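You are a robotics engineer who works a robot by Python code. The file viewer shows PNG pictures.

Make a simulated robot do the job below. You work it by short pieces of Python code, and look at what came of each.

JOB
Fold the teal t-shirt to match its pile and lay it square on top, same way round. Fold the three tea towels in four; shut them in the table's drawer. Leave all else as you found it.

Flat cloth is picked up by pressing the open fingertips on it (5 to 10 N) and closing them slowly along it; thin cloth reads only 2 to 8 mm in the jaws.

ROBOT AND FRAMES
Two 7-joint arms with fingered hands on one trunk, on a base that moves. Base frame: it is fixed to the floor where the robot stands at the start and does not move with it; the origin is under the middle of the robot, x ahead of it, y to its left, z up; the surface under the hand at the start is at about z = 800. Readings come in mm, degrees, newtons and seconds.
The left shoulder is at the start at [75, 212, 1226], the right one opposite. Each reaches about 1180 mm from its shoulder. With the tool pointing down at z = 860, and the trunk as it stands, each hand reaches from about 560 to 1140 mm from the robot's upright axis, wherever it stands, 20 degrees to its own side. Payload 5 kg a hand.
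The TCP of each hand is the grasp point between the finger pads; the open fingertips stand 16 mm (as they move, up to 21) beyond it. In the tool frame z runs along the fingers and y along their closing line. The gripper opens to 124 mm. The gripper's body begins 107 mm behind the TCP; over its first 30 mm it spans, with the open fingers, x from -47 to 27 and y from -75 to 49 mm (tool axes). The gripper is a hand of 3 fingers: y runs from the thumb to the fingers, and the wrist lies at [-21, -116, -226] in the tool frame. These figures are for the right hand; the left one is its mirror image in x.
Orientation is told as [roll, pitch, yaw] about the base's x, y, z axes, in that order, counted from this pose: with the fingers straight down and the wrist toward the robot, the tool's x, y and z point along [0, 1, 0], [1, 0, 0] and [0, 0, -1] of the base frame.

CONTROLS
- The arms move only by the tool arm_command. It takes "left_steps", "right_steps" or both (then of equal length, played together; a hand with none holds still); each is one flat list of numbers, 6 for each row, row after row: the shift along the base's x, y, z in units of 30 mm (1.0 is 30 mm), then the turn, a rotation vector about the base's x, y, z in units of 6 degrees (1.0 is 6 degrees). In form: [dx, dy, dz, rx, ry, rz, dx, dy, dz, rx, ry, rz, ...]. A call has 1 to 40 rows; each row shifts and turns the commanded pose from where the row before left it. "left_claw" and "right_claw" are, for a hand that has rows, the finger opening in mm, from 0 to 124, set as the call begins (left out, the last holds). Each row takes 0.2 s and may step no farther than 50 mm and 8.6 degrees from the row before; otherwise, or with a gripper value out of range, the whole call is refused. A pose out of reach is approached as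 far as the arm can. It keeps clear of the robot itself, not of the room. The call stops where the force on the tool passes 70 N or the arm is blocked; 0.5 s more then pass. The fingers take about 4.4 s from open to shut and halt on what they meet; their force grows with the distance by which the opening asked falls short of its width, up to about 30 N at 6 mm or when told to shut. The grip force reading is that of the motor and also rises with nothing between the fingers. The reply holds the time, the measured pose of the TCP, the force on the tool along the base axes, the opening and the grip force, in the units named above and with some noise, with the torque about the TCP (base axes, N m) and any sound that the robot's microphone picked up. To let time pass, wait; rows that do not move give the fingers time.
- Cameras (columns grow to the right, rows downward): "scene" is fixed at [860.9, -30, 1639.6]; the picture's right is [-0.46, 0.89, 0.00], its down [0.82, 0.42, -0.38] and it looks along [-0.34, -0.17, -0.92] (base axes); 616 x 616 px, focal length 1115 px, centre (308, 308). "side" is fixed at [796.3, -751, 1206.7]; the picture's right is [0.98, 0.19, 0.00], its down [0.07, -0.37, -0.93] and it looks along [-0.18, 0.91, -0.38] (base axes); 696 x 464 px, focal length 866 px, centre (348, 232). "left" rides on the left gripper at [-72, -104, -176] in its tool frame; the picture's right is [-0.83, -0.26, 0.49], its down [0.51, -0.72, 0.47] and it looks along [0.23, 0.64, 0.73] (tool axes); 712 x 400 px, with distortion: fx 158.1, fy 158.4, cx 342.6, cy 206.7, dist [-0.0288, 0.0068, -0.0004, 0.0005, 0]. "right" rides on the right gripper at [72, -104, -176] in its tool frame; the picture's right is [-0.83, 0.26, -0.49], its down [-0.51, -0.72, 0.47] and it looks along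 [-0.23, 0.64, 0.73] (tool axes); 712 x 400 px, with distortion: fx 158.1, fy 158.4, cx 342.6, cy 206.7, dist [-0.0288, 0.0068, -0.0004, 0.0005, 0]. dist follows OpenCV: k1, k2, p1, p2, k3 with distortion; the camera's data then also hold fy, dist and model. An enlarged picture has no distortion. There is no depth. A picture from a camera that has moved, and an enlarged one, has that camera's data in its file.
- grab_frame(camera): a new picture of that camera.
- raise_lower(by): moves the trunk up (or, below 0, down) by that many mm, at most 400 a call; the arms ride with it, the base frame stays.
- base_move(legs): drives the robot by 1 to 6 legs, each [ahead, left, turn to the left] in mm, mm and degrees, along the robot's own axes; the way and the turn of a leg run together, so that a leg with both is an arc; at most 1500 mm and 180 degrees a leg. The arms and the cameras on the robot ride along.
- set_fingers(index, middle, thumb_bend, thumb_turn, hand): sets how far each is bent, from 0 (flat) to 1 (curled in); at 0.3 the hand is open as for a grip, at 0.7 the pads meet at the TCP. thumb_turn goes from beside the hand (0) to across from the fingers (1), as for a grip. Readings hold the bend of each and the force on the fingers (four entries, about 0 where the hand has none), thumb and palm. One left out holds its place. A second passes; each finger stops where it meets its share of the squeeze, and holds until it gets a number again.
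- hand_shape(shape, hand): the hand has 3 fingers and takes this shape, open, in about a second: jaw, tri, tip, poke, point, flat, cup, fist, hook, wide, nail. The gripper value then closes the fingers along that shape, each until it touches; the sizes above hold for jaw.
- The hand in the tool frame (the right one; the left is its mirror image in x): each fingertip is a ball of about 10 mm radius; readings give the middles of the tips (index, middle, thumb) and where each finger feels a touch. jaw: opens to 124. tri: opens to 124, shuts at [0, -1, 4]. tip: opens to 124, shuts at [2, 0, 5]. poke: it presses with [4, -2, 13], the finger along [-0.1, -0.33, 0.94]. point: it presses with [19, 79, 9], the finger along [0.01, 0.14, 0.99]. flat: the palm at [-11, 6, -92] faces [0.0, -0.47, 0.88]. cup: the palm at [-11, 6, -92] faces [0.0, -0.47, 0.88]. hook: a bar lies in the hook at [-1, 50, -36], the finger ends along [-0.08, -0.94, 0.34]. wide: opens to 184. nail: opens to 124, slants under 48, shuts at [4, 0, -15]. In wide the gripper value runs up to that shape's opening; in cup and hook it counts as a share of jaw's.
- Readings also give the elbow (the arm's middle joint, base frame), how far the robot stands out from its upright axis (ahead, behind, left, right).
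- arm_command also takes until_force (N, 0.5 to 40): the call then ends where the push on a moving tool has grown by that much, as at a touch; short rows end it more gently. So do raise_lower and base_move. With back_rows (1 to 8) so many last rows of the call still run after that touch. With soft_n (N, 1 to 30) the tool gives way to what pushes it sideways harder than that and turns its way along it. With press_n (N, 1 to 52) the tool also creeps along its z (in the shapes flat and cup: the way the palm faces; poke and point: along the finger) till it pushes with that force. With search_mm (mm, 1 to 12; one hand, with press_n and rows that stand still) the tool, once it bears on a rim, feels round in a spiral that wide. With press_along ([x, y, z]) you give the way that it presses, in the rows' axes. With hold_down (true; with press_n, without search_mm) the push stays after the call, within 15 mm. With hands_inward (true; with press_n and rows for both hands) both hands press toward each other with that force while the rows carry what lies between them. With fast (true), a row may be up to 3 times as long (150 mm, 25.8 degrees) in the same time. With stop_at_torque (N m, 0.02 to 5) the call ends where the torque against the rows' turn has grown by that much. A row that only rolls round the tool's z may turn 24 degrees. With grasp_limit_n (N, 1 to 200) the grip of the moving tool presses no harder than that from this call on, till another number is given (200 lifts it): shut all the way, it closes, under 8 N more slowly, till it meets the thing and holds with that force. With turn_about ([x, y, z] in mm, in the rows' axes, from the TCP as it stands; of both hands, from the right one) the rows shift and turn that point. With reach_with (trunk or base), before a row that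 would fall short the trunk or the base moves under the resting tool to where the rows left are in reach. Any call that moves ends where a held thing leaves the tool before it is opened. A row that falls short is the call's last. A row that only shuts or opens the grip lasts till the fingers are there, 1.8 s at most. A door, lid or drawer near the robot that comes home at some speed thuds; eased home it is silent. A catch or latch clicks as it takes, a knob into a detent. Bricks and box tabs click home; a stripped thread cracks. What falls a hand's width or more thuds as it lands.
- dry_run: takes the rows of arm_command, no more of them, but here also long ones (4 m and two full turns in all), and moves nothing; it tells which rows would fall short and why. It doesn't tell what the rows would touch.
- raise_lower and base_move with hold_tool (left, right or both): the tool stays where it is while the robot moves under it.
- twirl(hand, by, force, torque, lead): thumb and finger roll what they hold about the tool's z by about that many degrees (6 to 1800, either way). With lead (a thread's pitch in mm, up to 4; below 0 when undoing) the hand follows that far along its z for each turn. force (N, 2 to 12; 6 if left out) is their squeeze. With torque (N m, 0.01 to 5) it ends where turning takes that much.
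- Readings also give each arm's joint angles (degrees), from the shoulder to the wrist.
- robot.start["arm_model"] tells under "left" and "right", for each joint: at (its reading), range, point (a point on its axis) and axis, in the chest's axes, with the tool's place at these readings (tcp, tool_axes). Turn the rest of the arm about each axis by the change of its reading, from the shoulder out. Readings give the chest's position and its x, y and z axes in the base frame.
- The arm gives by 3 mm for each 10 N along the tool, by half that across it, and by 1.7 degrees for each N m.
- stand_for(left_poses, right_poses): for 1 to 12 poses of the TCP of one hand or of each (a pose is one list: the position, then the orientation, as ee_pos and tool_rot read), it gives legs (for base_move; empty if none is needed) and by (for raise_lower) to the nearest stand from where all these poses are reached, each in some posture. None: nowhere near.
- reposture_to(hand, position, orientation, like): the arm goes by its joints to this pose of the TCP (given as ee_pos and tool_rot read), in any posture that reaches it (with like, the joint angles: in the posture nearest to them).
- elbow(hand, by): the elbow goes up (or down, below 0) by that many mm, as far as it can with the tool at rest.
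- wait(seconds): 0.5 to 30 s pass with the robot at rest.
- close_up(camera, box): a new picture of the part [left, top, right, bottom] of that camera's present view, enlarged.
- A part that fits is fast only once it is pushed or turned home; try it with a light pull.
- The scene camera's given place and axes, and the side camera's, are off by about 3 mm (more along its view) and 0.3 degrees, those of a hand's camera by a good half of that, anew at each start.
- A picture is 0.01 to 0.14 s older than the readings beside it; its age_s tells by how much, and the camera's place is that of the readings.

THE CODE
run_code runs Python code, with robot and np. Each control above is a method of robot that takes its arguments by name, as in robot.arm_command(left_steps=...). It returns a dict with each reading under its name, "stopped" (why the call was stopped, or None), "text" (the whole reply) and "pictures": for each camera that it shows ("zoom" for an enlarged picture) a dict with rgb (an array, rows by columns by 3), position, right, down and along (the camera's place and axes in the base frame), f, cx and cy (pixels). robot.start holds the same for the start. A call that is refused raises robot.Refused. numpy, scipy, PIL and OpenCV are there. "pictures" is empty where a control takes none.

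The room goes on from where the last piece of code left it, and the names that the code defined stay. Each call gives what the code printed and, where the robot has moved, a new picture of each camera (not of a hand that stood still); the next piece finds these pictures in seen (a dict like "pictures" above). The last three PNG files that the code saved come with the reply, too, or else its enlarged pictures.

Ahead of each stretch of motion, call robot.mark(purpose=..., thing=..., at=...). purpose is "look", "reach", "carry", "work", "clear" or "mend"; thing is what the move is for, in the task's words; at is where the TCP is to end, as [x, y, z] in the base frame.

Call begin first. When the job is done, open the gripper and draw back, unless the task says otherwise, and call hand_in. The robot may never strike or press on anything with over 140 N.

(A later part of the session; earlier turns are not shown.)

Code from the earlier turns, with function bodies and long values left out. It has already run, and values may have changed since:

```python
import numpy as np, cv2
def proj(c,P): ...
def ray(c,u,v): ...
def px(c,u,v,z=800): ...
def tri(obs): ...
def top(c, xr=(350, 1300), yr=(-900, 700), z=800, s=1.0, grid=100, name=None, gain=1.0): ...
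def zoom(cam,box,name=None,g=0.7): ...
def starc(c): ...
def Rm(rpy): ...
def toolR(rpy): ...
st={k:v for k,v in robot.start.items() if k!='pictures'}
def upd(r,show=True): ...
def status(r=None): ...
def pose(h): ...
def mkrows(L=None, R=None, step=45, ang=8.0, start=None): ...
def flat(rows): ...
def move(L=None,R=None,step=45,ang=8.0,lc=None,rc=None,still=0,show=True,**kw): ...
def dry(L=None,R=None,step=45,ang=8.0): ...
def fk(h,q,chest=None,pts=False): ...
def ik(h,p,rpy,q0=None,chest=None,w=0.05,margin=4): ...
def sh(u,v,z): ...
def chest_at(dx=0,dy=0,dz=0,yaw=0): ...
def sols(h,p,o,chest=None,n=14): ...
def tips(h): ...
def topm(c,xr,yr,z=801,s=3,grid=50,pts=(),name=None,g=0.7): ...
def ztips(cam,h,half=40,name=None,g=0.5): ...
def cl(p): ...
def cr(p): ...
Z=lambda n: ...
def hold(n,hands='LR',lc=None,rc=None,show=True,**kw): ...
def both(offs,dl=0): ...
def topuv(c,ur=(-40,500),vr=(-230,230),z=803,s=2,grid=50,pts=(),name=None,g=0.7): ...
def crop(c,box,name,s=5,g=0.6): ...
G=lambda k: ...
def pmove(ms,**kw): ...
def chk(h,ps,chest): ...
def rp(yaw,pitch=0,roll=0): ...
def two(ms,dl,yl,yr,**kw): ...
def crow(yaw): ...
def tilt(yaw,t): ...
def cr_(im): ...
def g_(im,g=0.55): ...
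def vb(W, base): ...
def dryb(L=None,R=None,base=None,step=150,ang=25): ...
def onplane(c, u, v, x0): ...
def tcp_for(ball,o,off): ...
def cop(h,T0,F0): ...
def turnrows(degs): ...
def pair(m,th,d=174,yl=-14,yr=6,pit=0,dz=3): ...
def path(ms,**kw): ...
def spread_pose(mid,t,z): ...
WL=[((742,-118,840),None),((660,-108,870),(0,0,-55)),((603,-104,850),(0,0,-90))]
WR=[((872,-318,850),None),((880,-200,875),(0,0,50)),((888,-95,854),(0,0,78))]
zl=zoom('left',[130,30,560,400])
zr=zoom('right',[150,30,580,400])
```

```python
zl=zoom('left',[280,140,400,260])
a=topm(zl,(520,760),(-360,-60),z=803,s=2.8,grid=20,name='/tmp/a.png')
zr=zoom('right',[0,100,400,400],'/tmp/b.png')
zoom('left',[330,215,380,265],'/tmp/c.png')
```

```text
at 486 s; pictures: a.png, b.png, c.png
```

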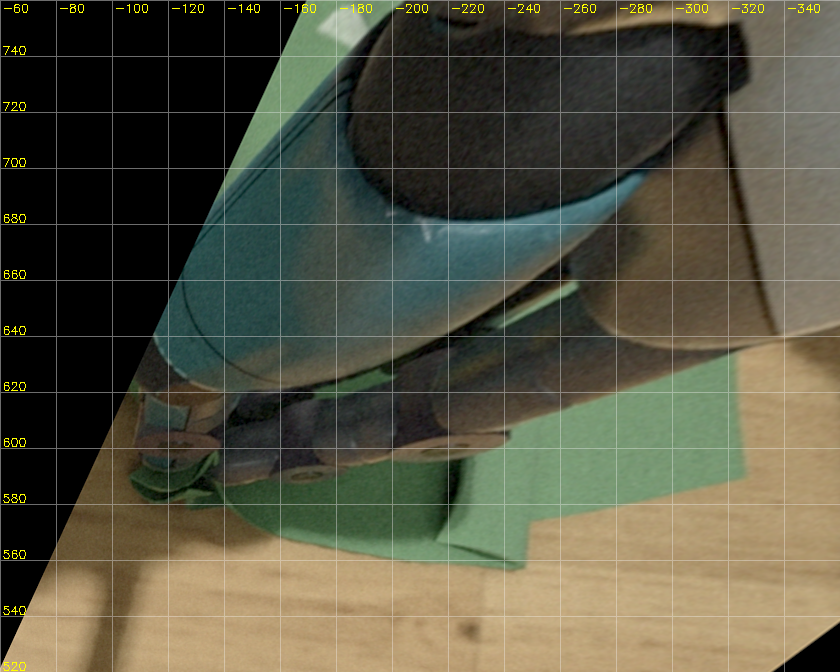

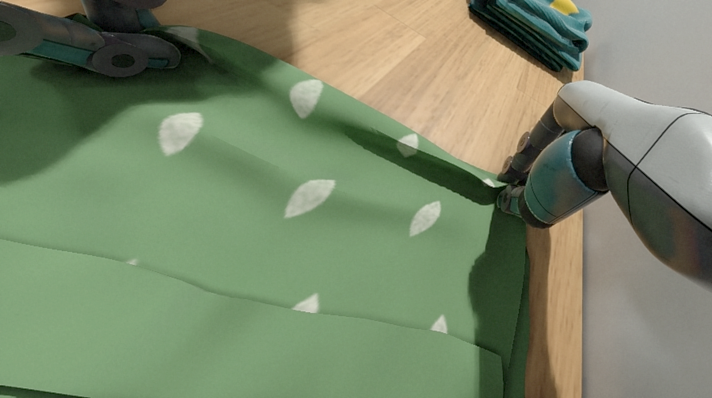

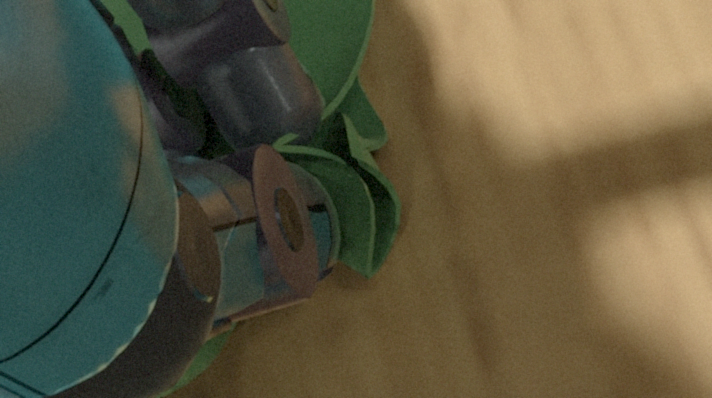

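```python
robot.mark(purpose='work',thing='green tea towel',at=[590,-180,1090])
WL=[((599,-130,860),None),((594,-170,1000),None),((590,-185,1095),None)]
WR=[((883,-124,865),None),((879,-164,1005),(0,0,78)),((876,-179,1100),(0,0,75))]
r=dryb(WL,WR)
if 'every row' in r['text']:
    move(WL,WR,step=[25,40,40])
    zoom('left',[200,130,520,400],'/tmp/a.png'); zoom('right',[0,100,420,400],'/tmp/b.png')
```

```text
3 ['every row is in reach']
t 489.3 stopped: None
  L [590.8, -185.3, 1090.5] [0.0, 0.3, -90.0] F [0.8, 0.0, -0.3] open 2.4 grip 30.3 ff [0.0, 0.0, 0.0, 0.2, 0.0, 0.1] q [118, 19, -79, 92, 102, -66, -19]
  R [875.0, -177.9, 1096.6] [0.4, -0.2, 75.0] F [-1.1, 0.1, 0.4] open 0.0 grip 29.7 ff [0.0, 0.1, 0.0, 0.0, 0.0, 0.0] q [111, 19, -45, 39, 84, -92, -58]
  >> ["left joints allow a turn about the tool's z of: [90.0, -140.0]", "right joints allow a turn about the tool's z of: [80.0, -10.0]"]
at 490 s; pictures: scene, right, left, side, a.png, b.png
```

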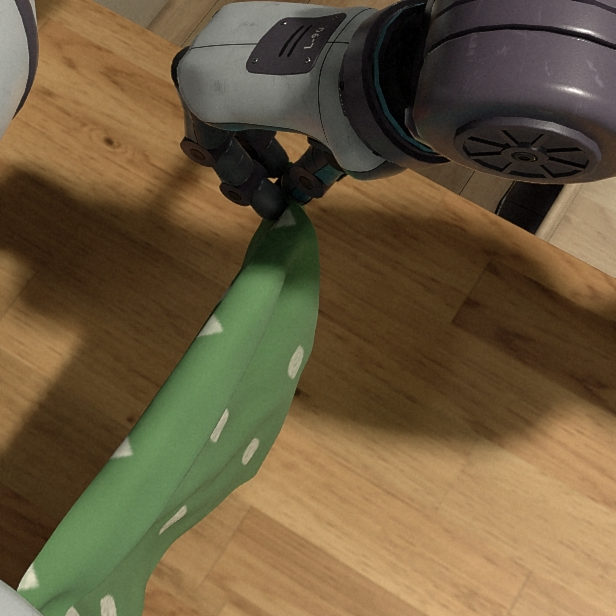

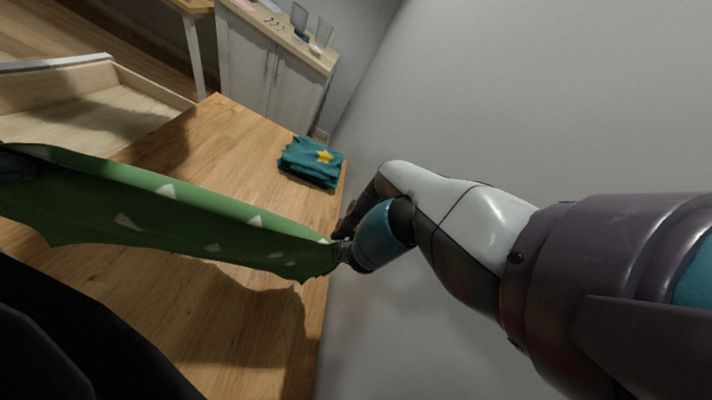

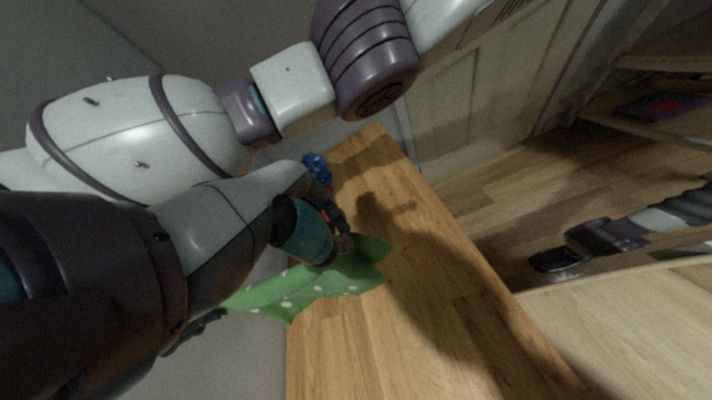

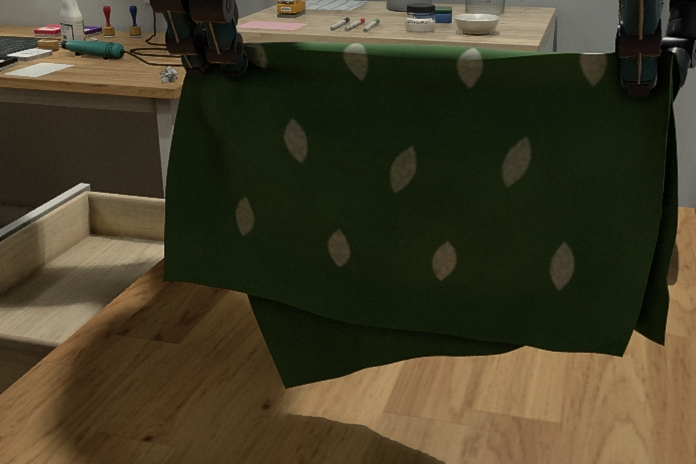

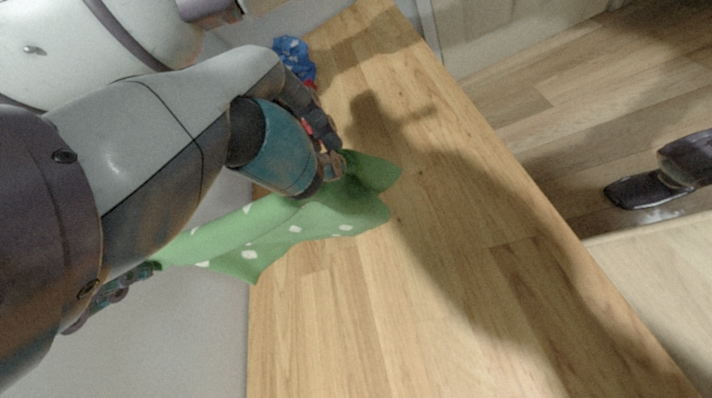

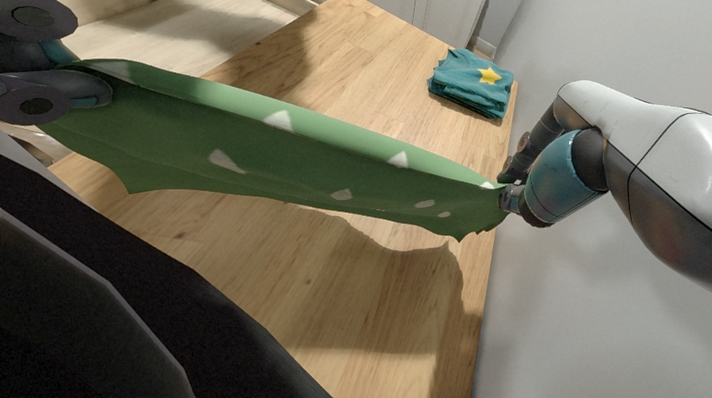

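```python
def nf(pl,a,d=286,yl=-90,yr=75,dz=5):
    pl=np.array(pl,float); e=np.array([np.cos(np.radians(a)),np.sin(np.radians(a)),0])
    return (pl,(0,0,yl+a)),(pl+d*e+[0,0,dz],(0,0,yr+a))
a=-14; pe=np.array([np.sin(np.radians(-a)),np.cos(np.radians(a)),0]); E=np.array([500,-245,0.])
pts=[nf((580,-60,1128),-6)]+[nf(E+s*pe+[0,0,z],a) for s,z in ((345,1118),(285,1048),(190,970),(95,893),(25,838),(0,823))]
WL=[p[0] for p in pts]; WR=[p[1] for p in pts]
print([np.round(p[0]) for p in WL],[np.round(p[0]) for p in WR])
r=dryb(WL,WR)
```

```text
[array([ 580.,  -60., 1128.]), array([ 583.,   90., 1118.]), array([ 569.,   32., 1048.]), array([546., -61., 970.]), array([ 523., -153.,  893.]), array([ 506., -221.,  838.]), array([ 500., -245.,  823.])] [array([ 864.,  -90., 1133.]), array([ 861.,   21., 1123.]), array([ 846.,  -38., 1053.]), array([ 823., -130.,  975.]), array([ 800., -222.,  898.]), array([ 784., -290.,  843.]), array([ 778., -314.,  828.])]
8 ['every row is in reach']
at 490 s; pictures: scene, side
```

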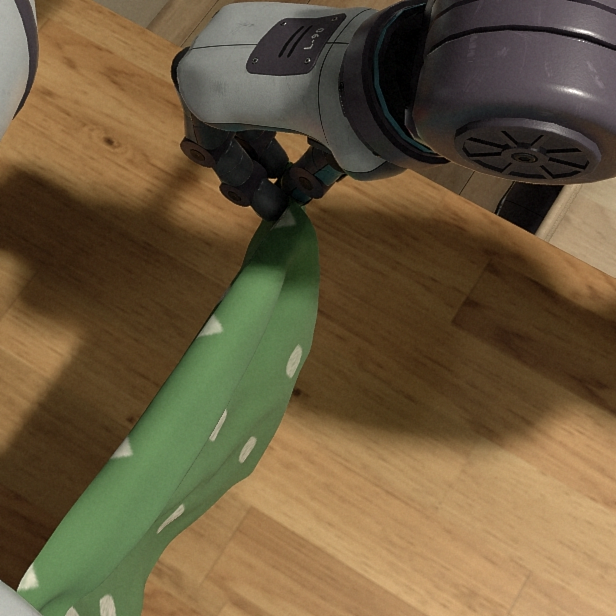

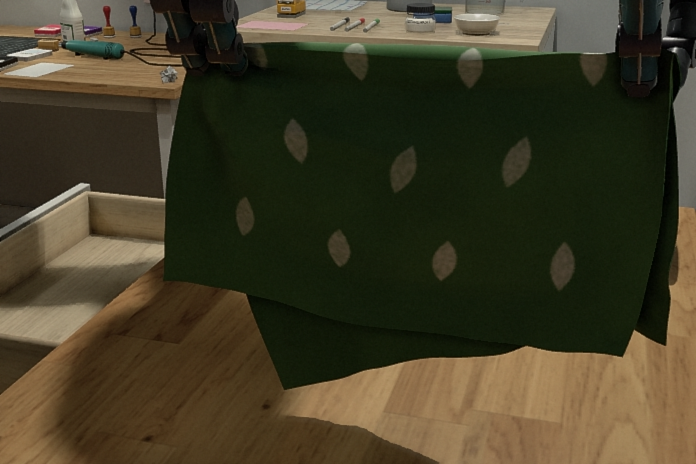

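```python
robot.mark(purpose='mend',thing='green tea towel',at=[500,-245,823])
move(WL,WR,step=[42,36,32,34,34,28,15])
sc=G('scene'); topm(sc,(420,950),(-400,120),z=803,s=1.6,grid=50,name='/tmp/a.png')
zoom('right',[0,60,420,400],'/tmp/b.png')
```

```text
t 495.9 stopped: None
  L [500.4, -244.2, 824.7] [0.0, 0.2, -103.9] F [1.3, 0.1, 3.1] open 2.4 grip 30.1 ff [0.1, 0.0, 0.1, 0.0, 0.0, 0.0] q [100, 14, -88, 93, 89, -56, -30]
  R [777.7, -313.7, 829.3] [0.0, -0.1, 60.8] F [-1.3, 0.6, 0.7] open 0.0 grip 29.7 ff [0.0, 0.0, 0.1, 0.0, 0.1, 0.0] q [81, 40, -42, 68, 83, -73, -49]
  >> ["left joints allow a turn about the tool's z of: [150.0, -180.0]", "right joints allow a turn about the tool's z of: [230.0, -70.0]"]
at 496 s; pictures: scene, right, left, side, a.png, b.png
```

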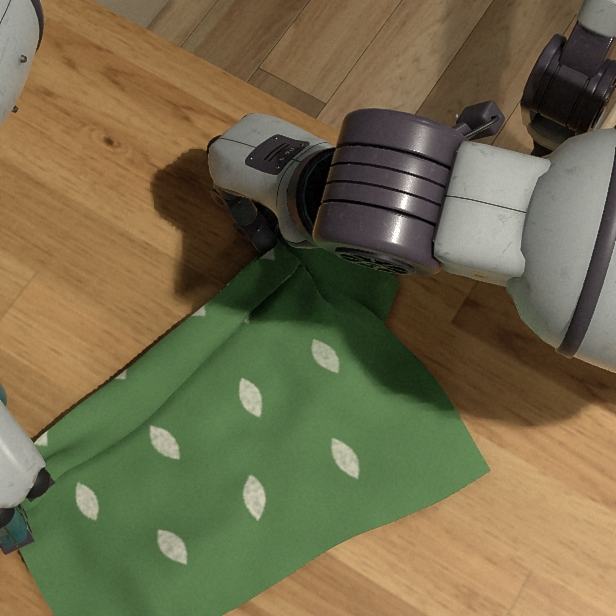

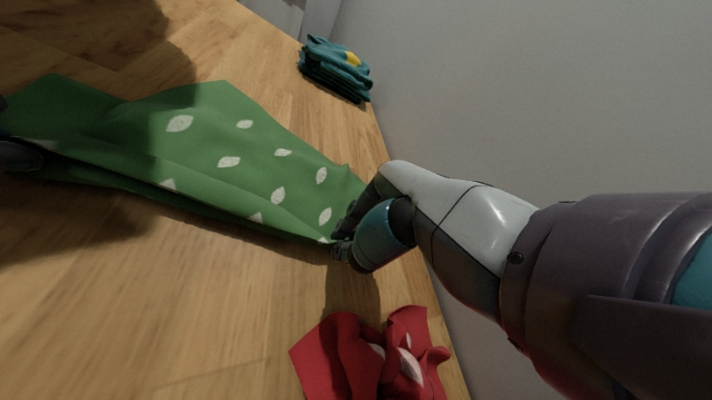

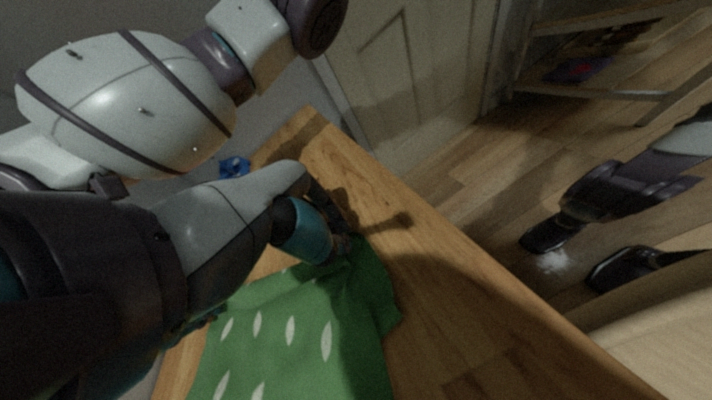

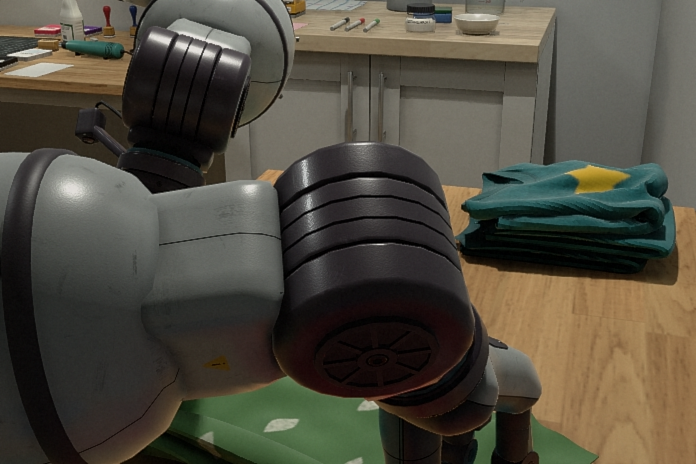

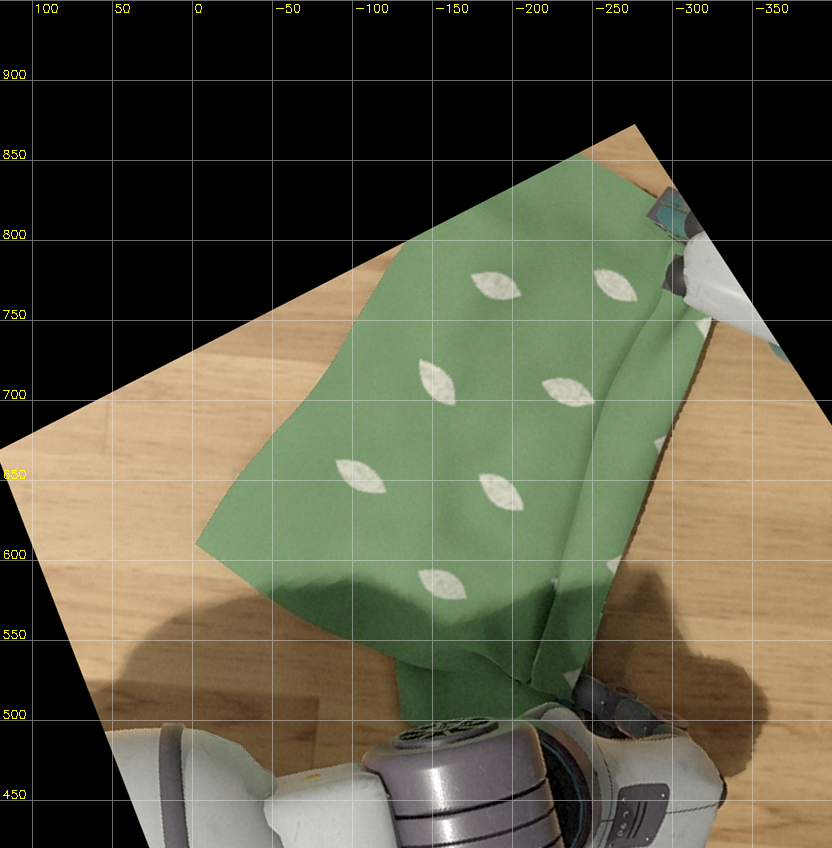

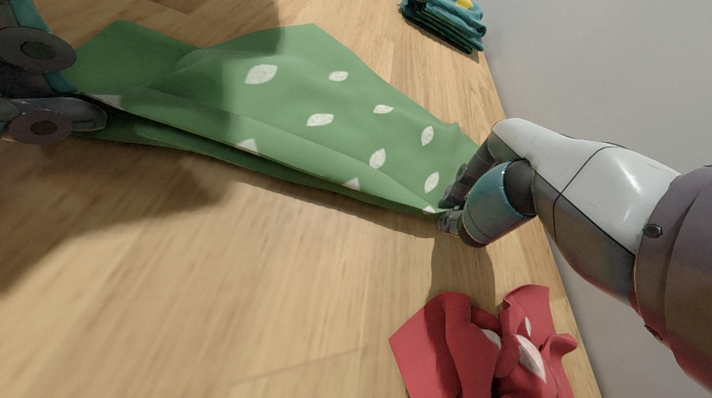

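```python
WL=[((503,-238,865),None),((603,-48,862),(0,0,-117))]
WR=[((782,-306,870),None),((862,-205,866),(0,0,50))]
r=dryb(WL,WR)
if 'every row' in r['text']:
    robot.mark(purpose='reach',thing='green tea towel',at=[603,-48,862])
    hold(3,lc=36,rc=36,show=False)
    move(WL,WR,step=[22,45])
    zl=zoom('left',[200,130,520,400]); zr=zoom('right',[180,130,480,400])
    a=topm(zl,(480,720),(-260,80),z=803,s=2.4,grid=20,name='/tmp/a.png',pts=[t[:2] for t in tips('left')])
    b=topm(zr,(740,980),(-400,-60),z=803,s=2.4,grid=20,name='/tmp/b.png',pts=[t[:2] for t in tips('right')])
```

```text
3 ['every row is in reach']
t 501.0 stopped: None
  L [602.7, -47.3, 862.0] [-0.2, -0.1, -116.9] F [-0.6, -0.2, 0.2] open 37.3 grip 0.1 ff [0.0, 0.0, 0.0, 0.0, 0.0, 0.0] q [101, 27, -80, 86, 107, -72, -65]
  R [862.7, -203.9, 865.4] [0.4, -0.1, 50.3] F [-0.1, 0.0, 0.7] open 37.8 grip 0.1 ff [0.0, 0.0, 0.0, 0.1, 0.0, 0.0] q [90, 28, -46, 59, 74, -68, -35]
  >> ["left joints allow a turn about the tool's z of: [120.0, -210.0]", "right joints allow a turn about the tool's z of: [160.0, -40.0]"]
at 501 s; pictures: scene, right, left, side, a.png, b.png
```

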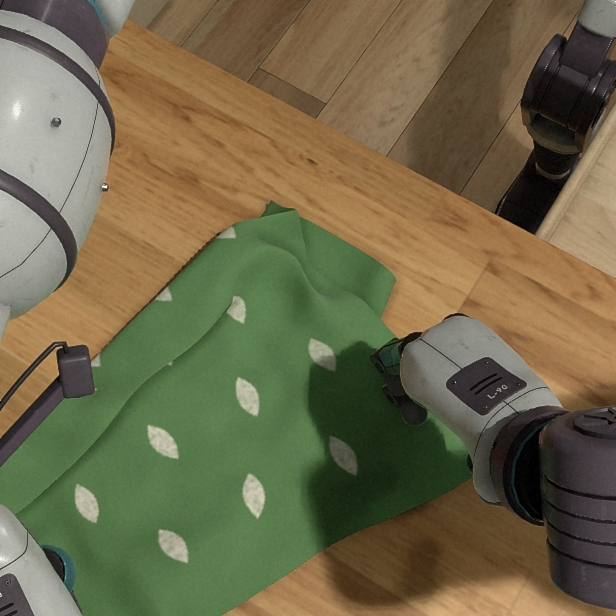

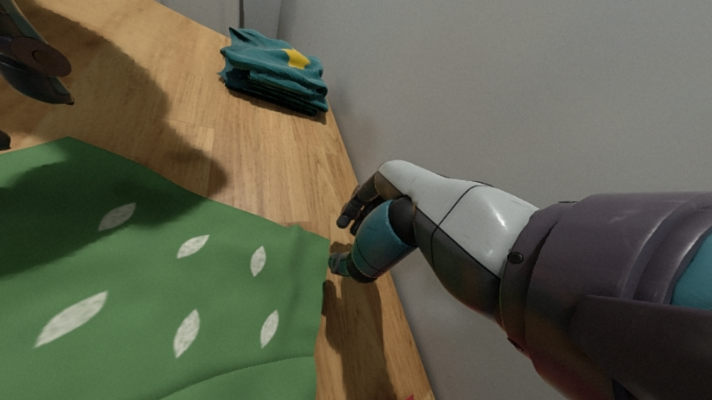

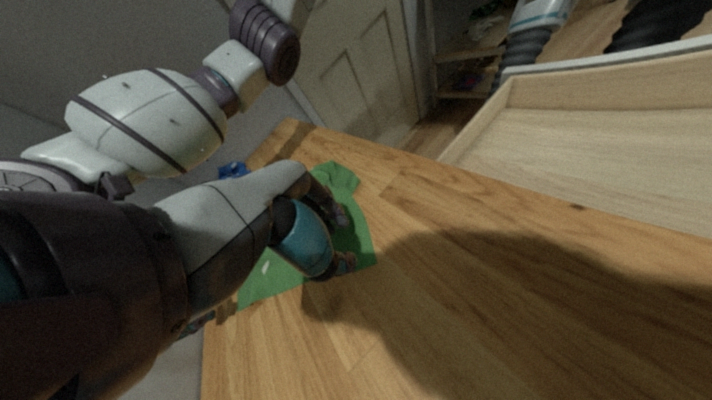

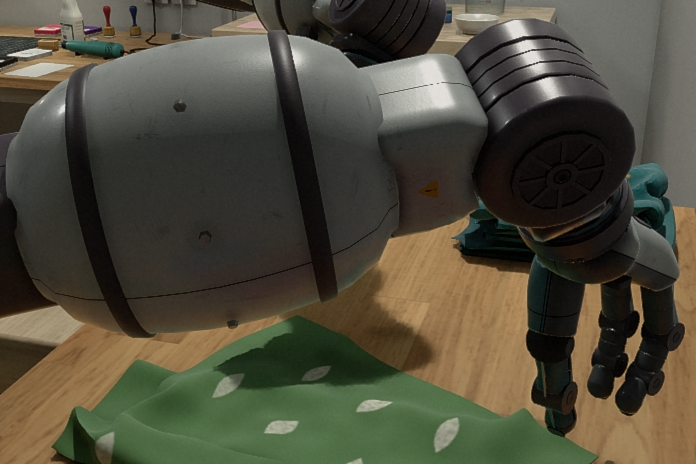

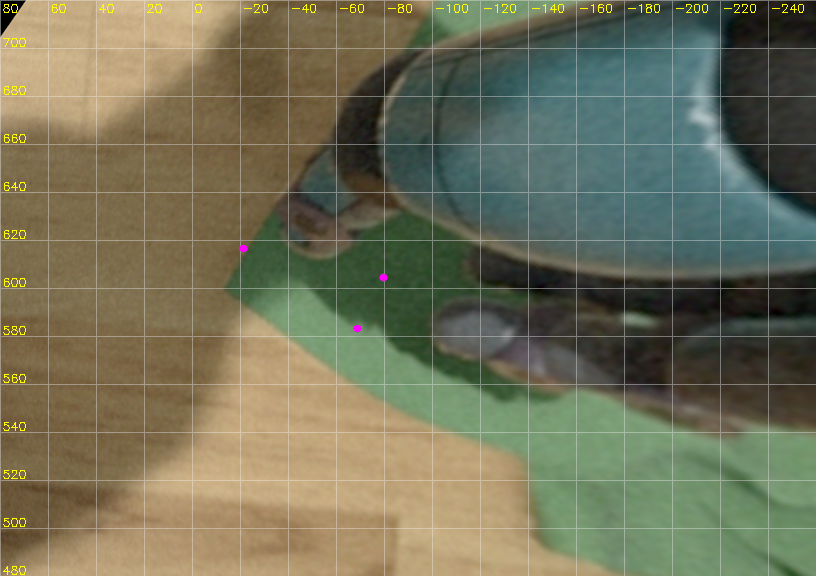

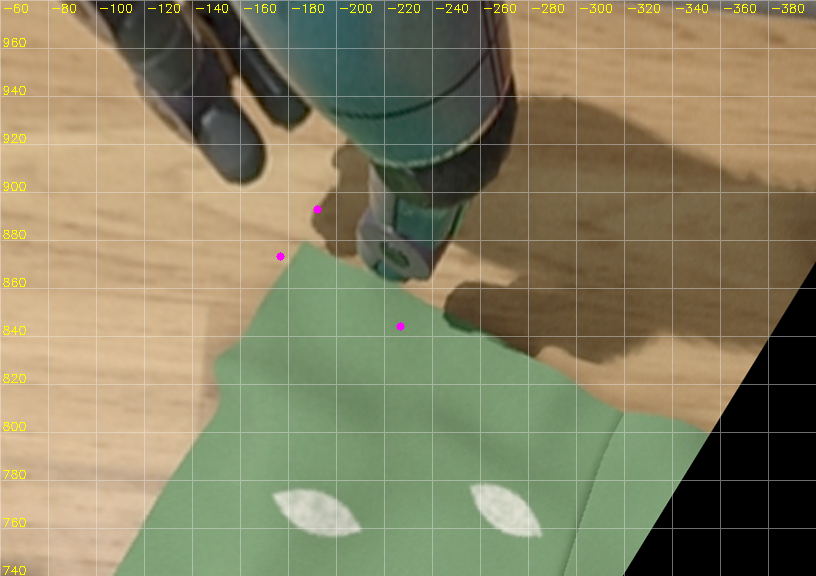

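```python
def nf(pl,a,d=286,yl=-90,yr=75,dz=5,t=0):
    pl=np.array(pl,float); e=np.array([np.cos(np.radians(a)),np.sin(np.radians(a)),0])
    return (pl,tilt(yl+a,t)),(pl+d*e+[0,0,dz],tilt(yr+a,t))
PL=((596,-55,822),(0,0,-122)); PR=((840,-204,827),(0,0,58))
a=-10; pe=np.array([np.sin(np.radians(-a)),np.cos(np.radians(a)),0]); E=np.array([522,-30,0.])
for T in (0,-15,-30):
    pts=[nf((585,-70,900),-29,d=288,yr=88,t=T*0.2),nf((550,-90,1080),-20,d=292,yr=84,t=T*0.6),nf(E+25*pe+[0,0,1268],a,d=294,yr=80,t=T)]+[nf(E+s*pe+[0,0,z],a,d=294,yr=80,t=T*f) for s,z,f in ((-45,1200,0.8),(-150,1105,0.5),(-262,1005,0.2),(-200,985,0),(-120,935,0),(-72,875,0),(-55,830,0))]
    WL=[PL]+[p[0] for p in pts]; WR=[PR]+[p[1] for p in pts]
    print(T); r=dryb(WL,WR)
```

```text
0
14 ['every row is in reach']
-15
14 ['every row is in reach']
-30
14 ['every row is in reach']
at 501 s; pictures: scene, side
```

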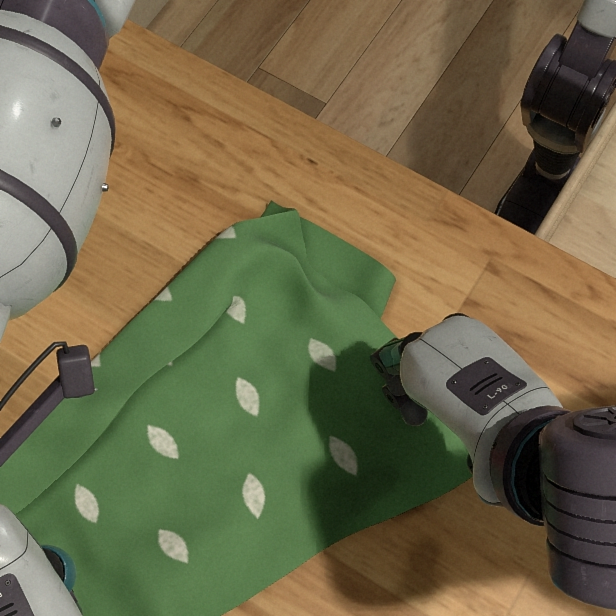

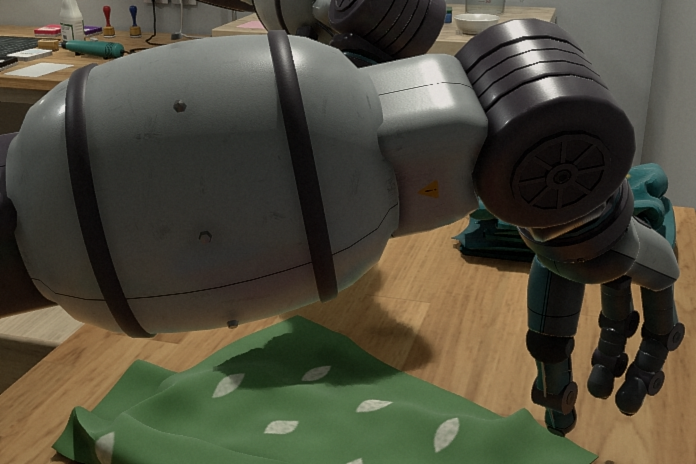

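```python
robot.mark(purpose='reach',thing='green tea towel',at=[596,-55,815])
move([((596,-55,820),(0,0,-122))],[((840,-204,825),(0,0,58))],show=False)
r=hold(5,press_n=7)
robot.mark(purpose='work',thing='green tea towel',at=[596,-55,815])
r=hold(8,lc=0,rc=0,press_n=7)
zoom('left',[300,180,400,290],'/tmp/b.png'); zoom('right',[270,190,390,310],'/tmp/c.png')
```

```text
>> ["left joints allow a turn about the tool's z of: [120.0, -210.0]", "right joints allow a turn about the tool's z of: [180.0, -40.0]"]
t 504.0 stopped: None
  L [596.0, -57.0, 814.1] [0.2, 0.0, -122.1] F [0.2, -0.8, 6.4] open 37.5 grip 0.0 ff [0.0, 0.0, 0.0, 0.0, 0.0, 0.0] q [97, 25, -81, 83, 106, -73, -71]
  R [840.0, -204.5, 819.9] [-0.2, 0.0, 57.7] F [-0.1, -0.2, 4.1] open 30.2 grip 2.3 ff [0.0, 0.1, 0.1, 0.0, 0.0, 0.0] q [86, 28, -46, 59, 77, -69, -44]
t 507.9 stopped: None
  L [596.0, -57.8, 814.5] [0.3, 0.2, -122.1] F [0.8, -1.3, 7.1] open 0.0 grip 29.8 ff [0.0, 0.3, 0.1, 0.0, 0.0, 0.0] q [97, 25, -81, 83, 106, -73, -71]
  R [839.8, -205.3, 819.8] [-0.2, -0.2, 57.6] F [0.3, -0.9, 6.5] open 4.1 grip 29.7 ff [0.0, 0.1, 0.0, 0.0, 0.0, 0.0] q [86, 28, -45, 59, 77, -69, -44]
at 508 s; pictures: scene, right, left, side, b.png, c.png
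```

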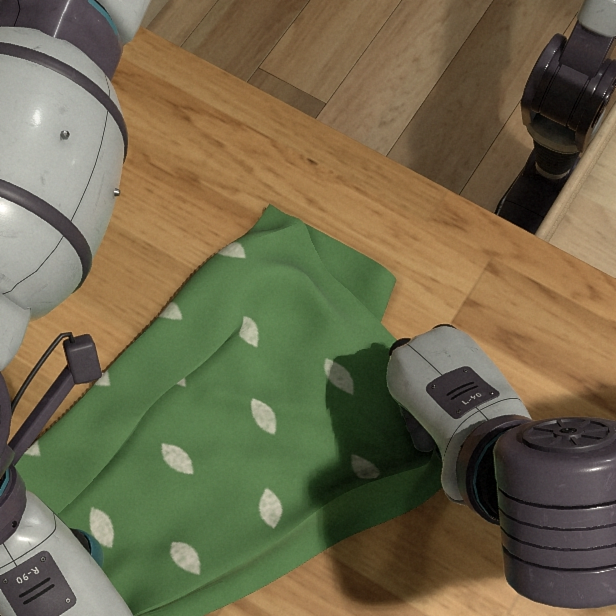

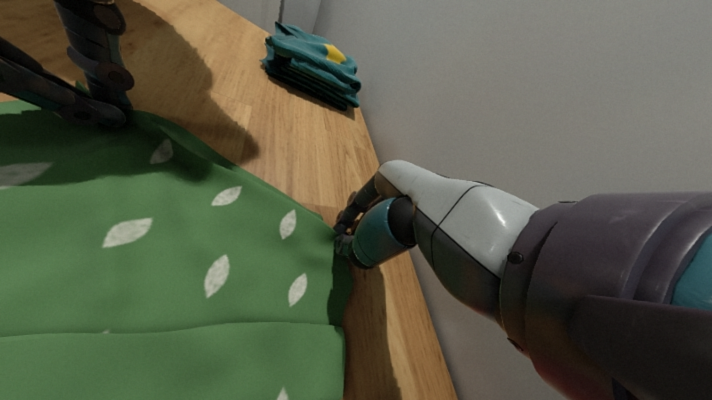

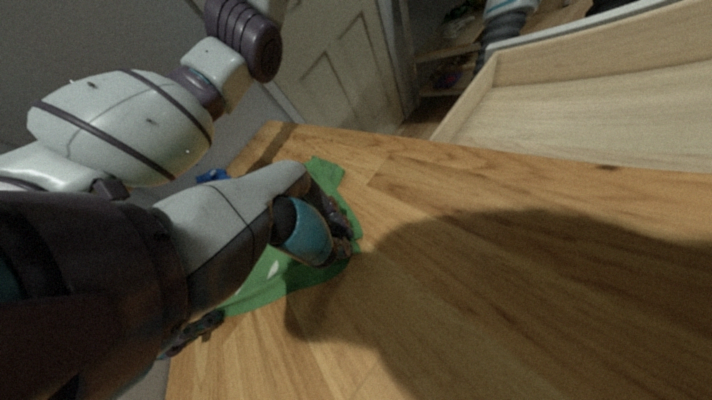

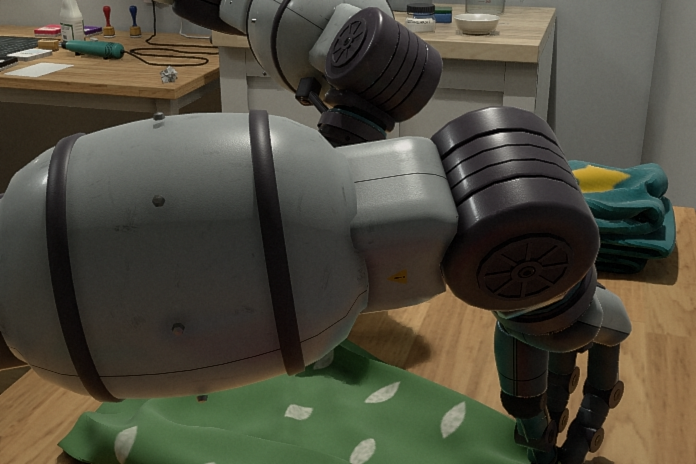

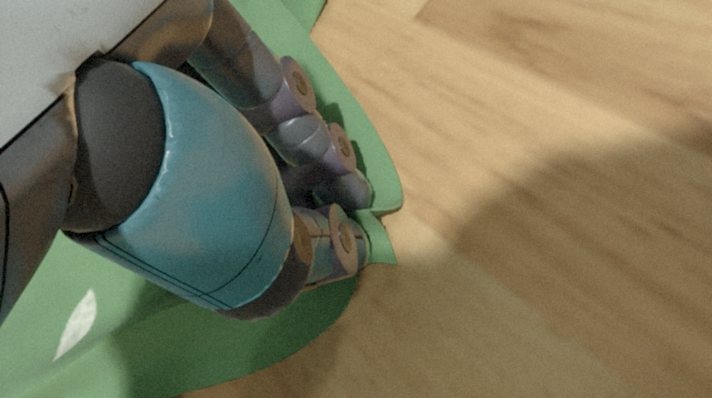

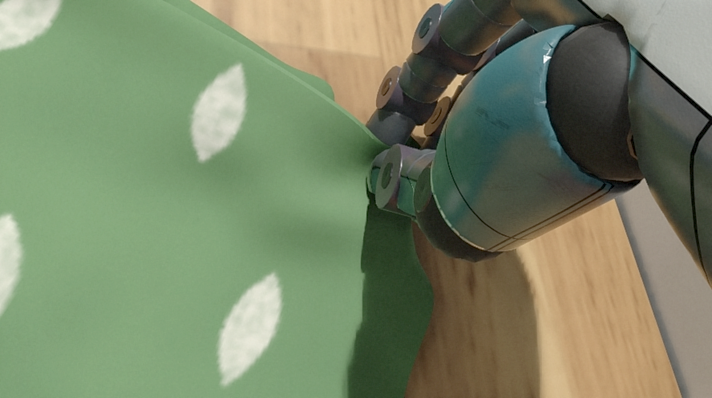

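```python
T=-25
pts=[nf((585,-70,900),-30,d=287,yr=88,t=T*0.1),nf((550,-90,1080),-20,d=290,yr=84,t=T*0.6),nf(E+25*pe+[0,0,1268],a,d=292,yr=80,t=T)]
robot.mark(purpose='work',thing='green tea towel',at=[526,-5,1268])
move([pts[0][0]],[pts[0][1]],step=25)
zoom('right',[200,150,420,370],'/tmp/c.png')
```

```text
t 509.9 stopped: None
  L [585.3, -69.1, 896.3] [-0.1, -2.6, -120.1] F [0.0, -0.5, 0.0] open 0.0 grip 29.7 ff [0.0, 0.0, 0.0, 0.0, 0.0, 0.0] q [101, 26, -78, 88, 109, -75, -64]
  R [833.2, -213.3, 901.4] [0.0, -2.0, 58.2] F [-0.1, 0.2, 0.4] open 0.0 grip 29.8 ff [0.0, 0.0, 0.1, 0.1, 0.0, 0.0] q [89, 31, -43, 64, 78, -73, -41]
  >> ["left joints allow a turn about the tool's z of: [120.0, -210.0]", "right joints allow a turn about the tool's z of: [190.0, -50.0]"]
at 510 s; pictures: scene, right, left, side, c.png
```

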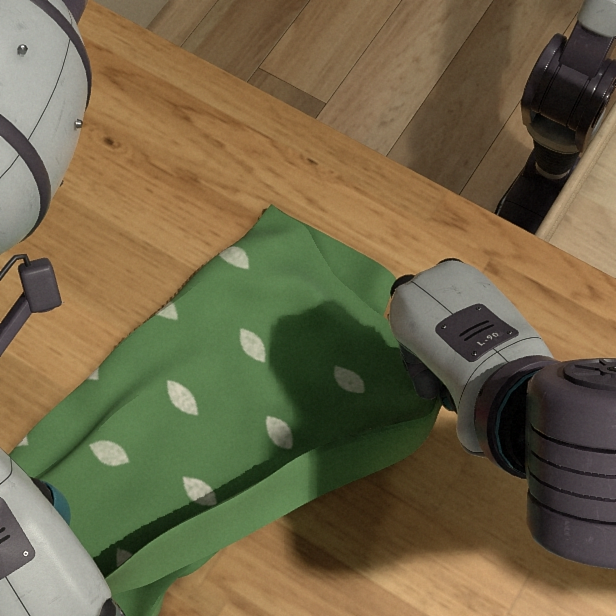

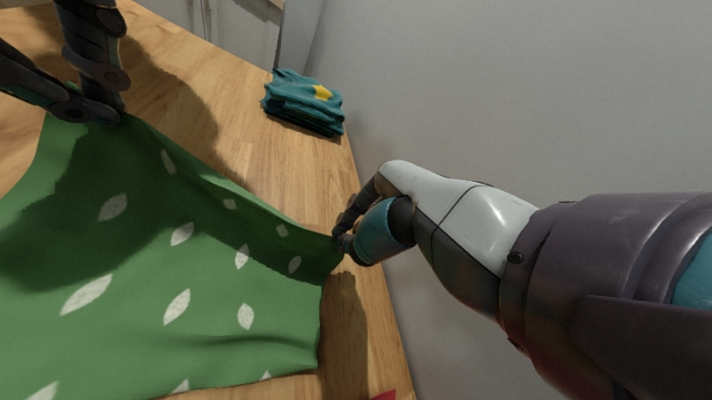

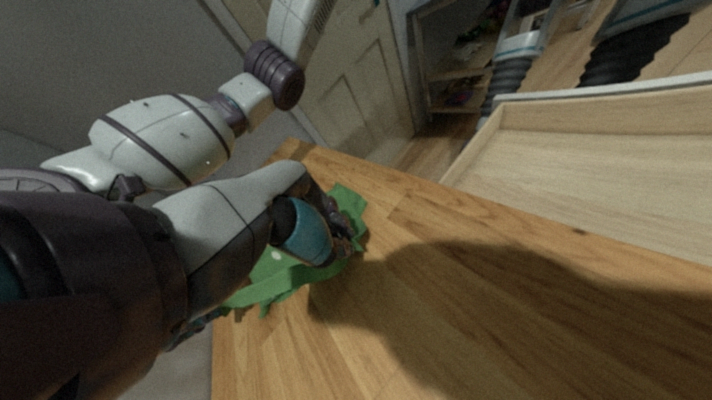

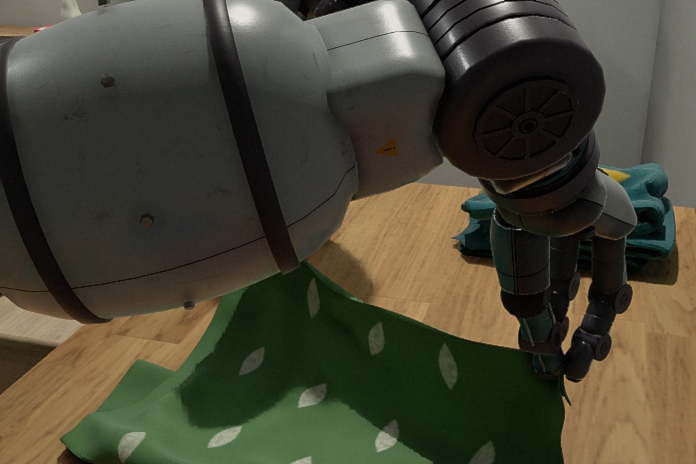

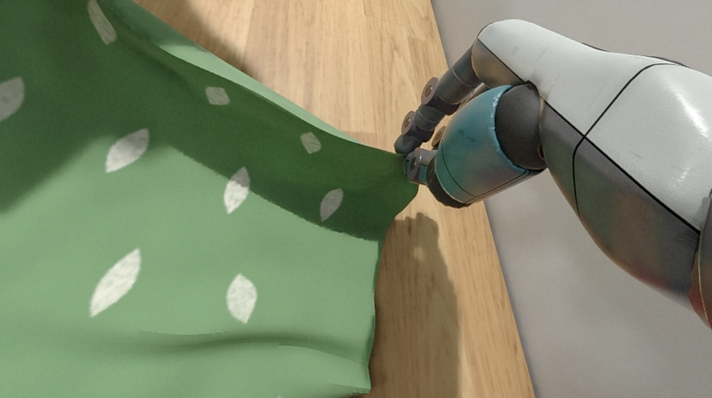

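```python
pts=[nf((550,-90,1080),-20,d=290,yr=84,t=T*0.6),nf(E+25*pe+[0,0,1272],a,d=292,yr=80,t=T)]
move([p[0] for p in pts],[p[1] for p in pts],step=[42,36])
```

```text
t 514.1 stopped: None
  L [525.2, -4.3, 1272.8] [0.1, -25.2, -100.3] F [1.4, -1.0, -0.3] open 0.0 grip 30.0 ff [0.0, 0.1, 0.0, 0.0, 0.0, 0.0] q [113, 42, -57, 103, 130, -69, -37]
  R [814.3, -55.3, 1276.6] [-0.2, -25.1, 69.9] F [-2.0, 0.3, 0.2] open 0.0 grip 29.7 ff [0.0, 0.1, 0.1, 0.1, 0.0, 0.1] q [107, 22, -34, 67, 92, -79, -34]
  >> ["left joints allow a turn about the tool's z of: [140.0, -230.0]", "right joints allow a turn about the tool's z of: [190.0, -60.0]"]
at 514 s; pictures: scene, right, left, side
```

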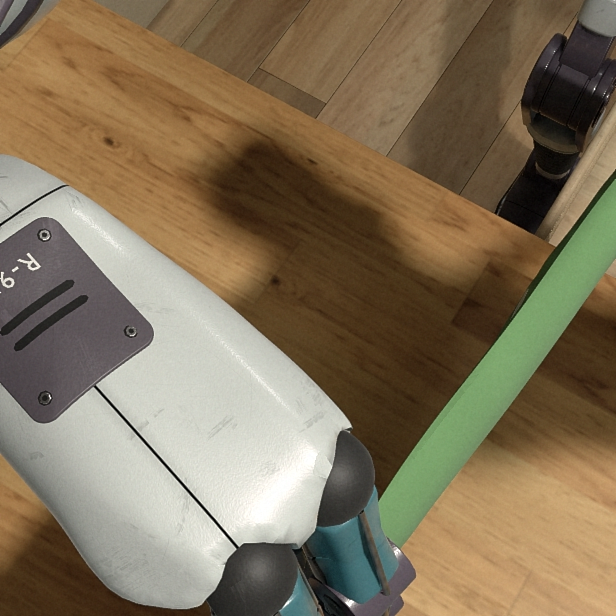

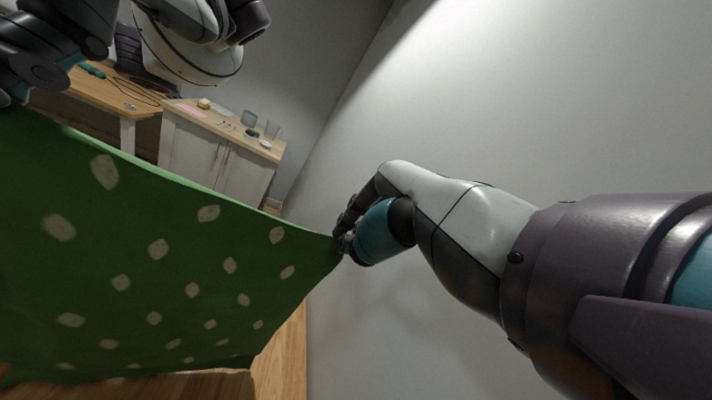

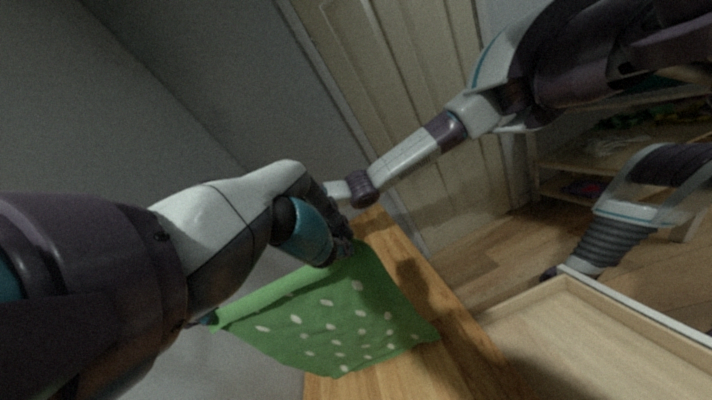

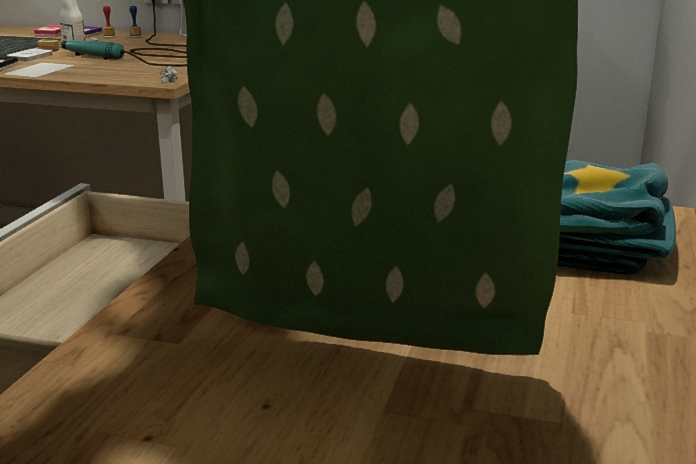

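```python
S=seen['side']; print(tri([(S,196,303),(seen['left'],440,338)]),tri([(S,539,353),(seen['right'],250,368)]),tri([(S,539,353),(seen['left'],337,378)]))
pts=[nf(E+s*pe+[0,0,z],a,d=292,yr=80,t=T*f) for s,z,f in ((-20,1240,0.9),(-75,1195,0.8),(-165,1110,0.5),(-270,1008,0.2))]
move([p[0] for p in pts],[p[1] for p in pts],step=[28,32,34,30])
sc=G('scene'); topm(sc,(420,950),(-400,120),z=803,s=1.6,grid=50,name='/tmp/a.png')
zoom('left',[200,150,520,400],'/tmp/b.png')
```

```text
(array([505.2, -35.2, 820.4]), [1.2, 1.2]) (array([833.1, -83.9, 829.2]), [0.9, 0.9]) (array([835.2, -76.1, 826.1]), [3.0, 3.0])
t 520.3 stopped: None
  L [475.1, -297.2, 1007.2] [0.0, -4.7, -99.9] F [-0.4, -0.2, 0.4] open 0.0 grip 29.8 ff [0.1, 0.1, 0.0, 0.0, 0.0, 0.1] q [113, 11, -84, 98, 96, -55, -16]
  R [762.6, -348.2, 1013.4] [0.2, -5.1, 69.9] F [-0.3, -0.3, 0.3] open 0.0 grip 29.9 ff [0.0, 0.0, 0.0, 0.0, 0.1, 0.1] q [90, 43, -35, 69, 92, -89, -54]
  >> ["left joints allow a turn about the tool's z of: [160.0, -180.0]", "right joints allow a turn about the tool's z of: [230.0, -100.0]"]
at 521 s; pictures: scene, right, left, side, a.png, b.png
```

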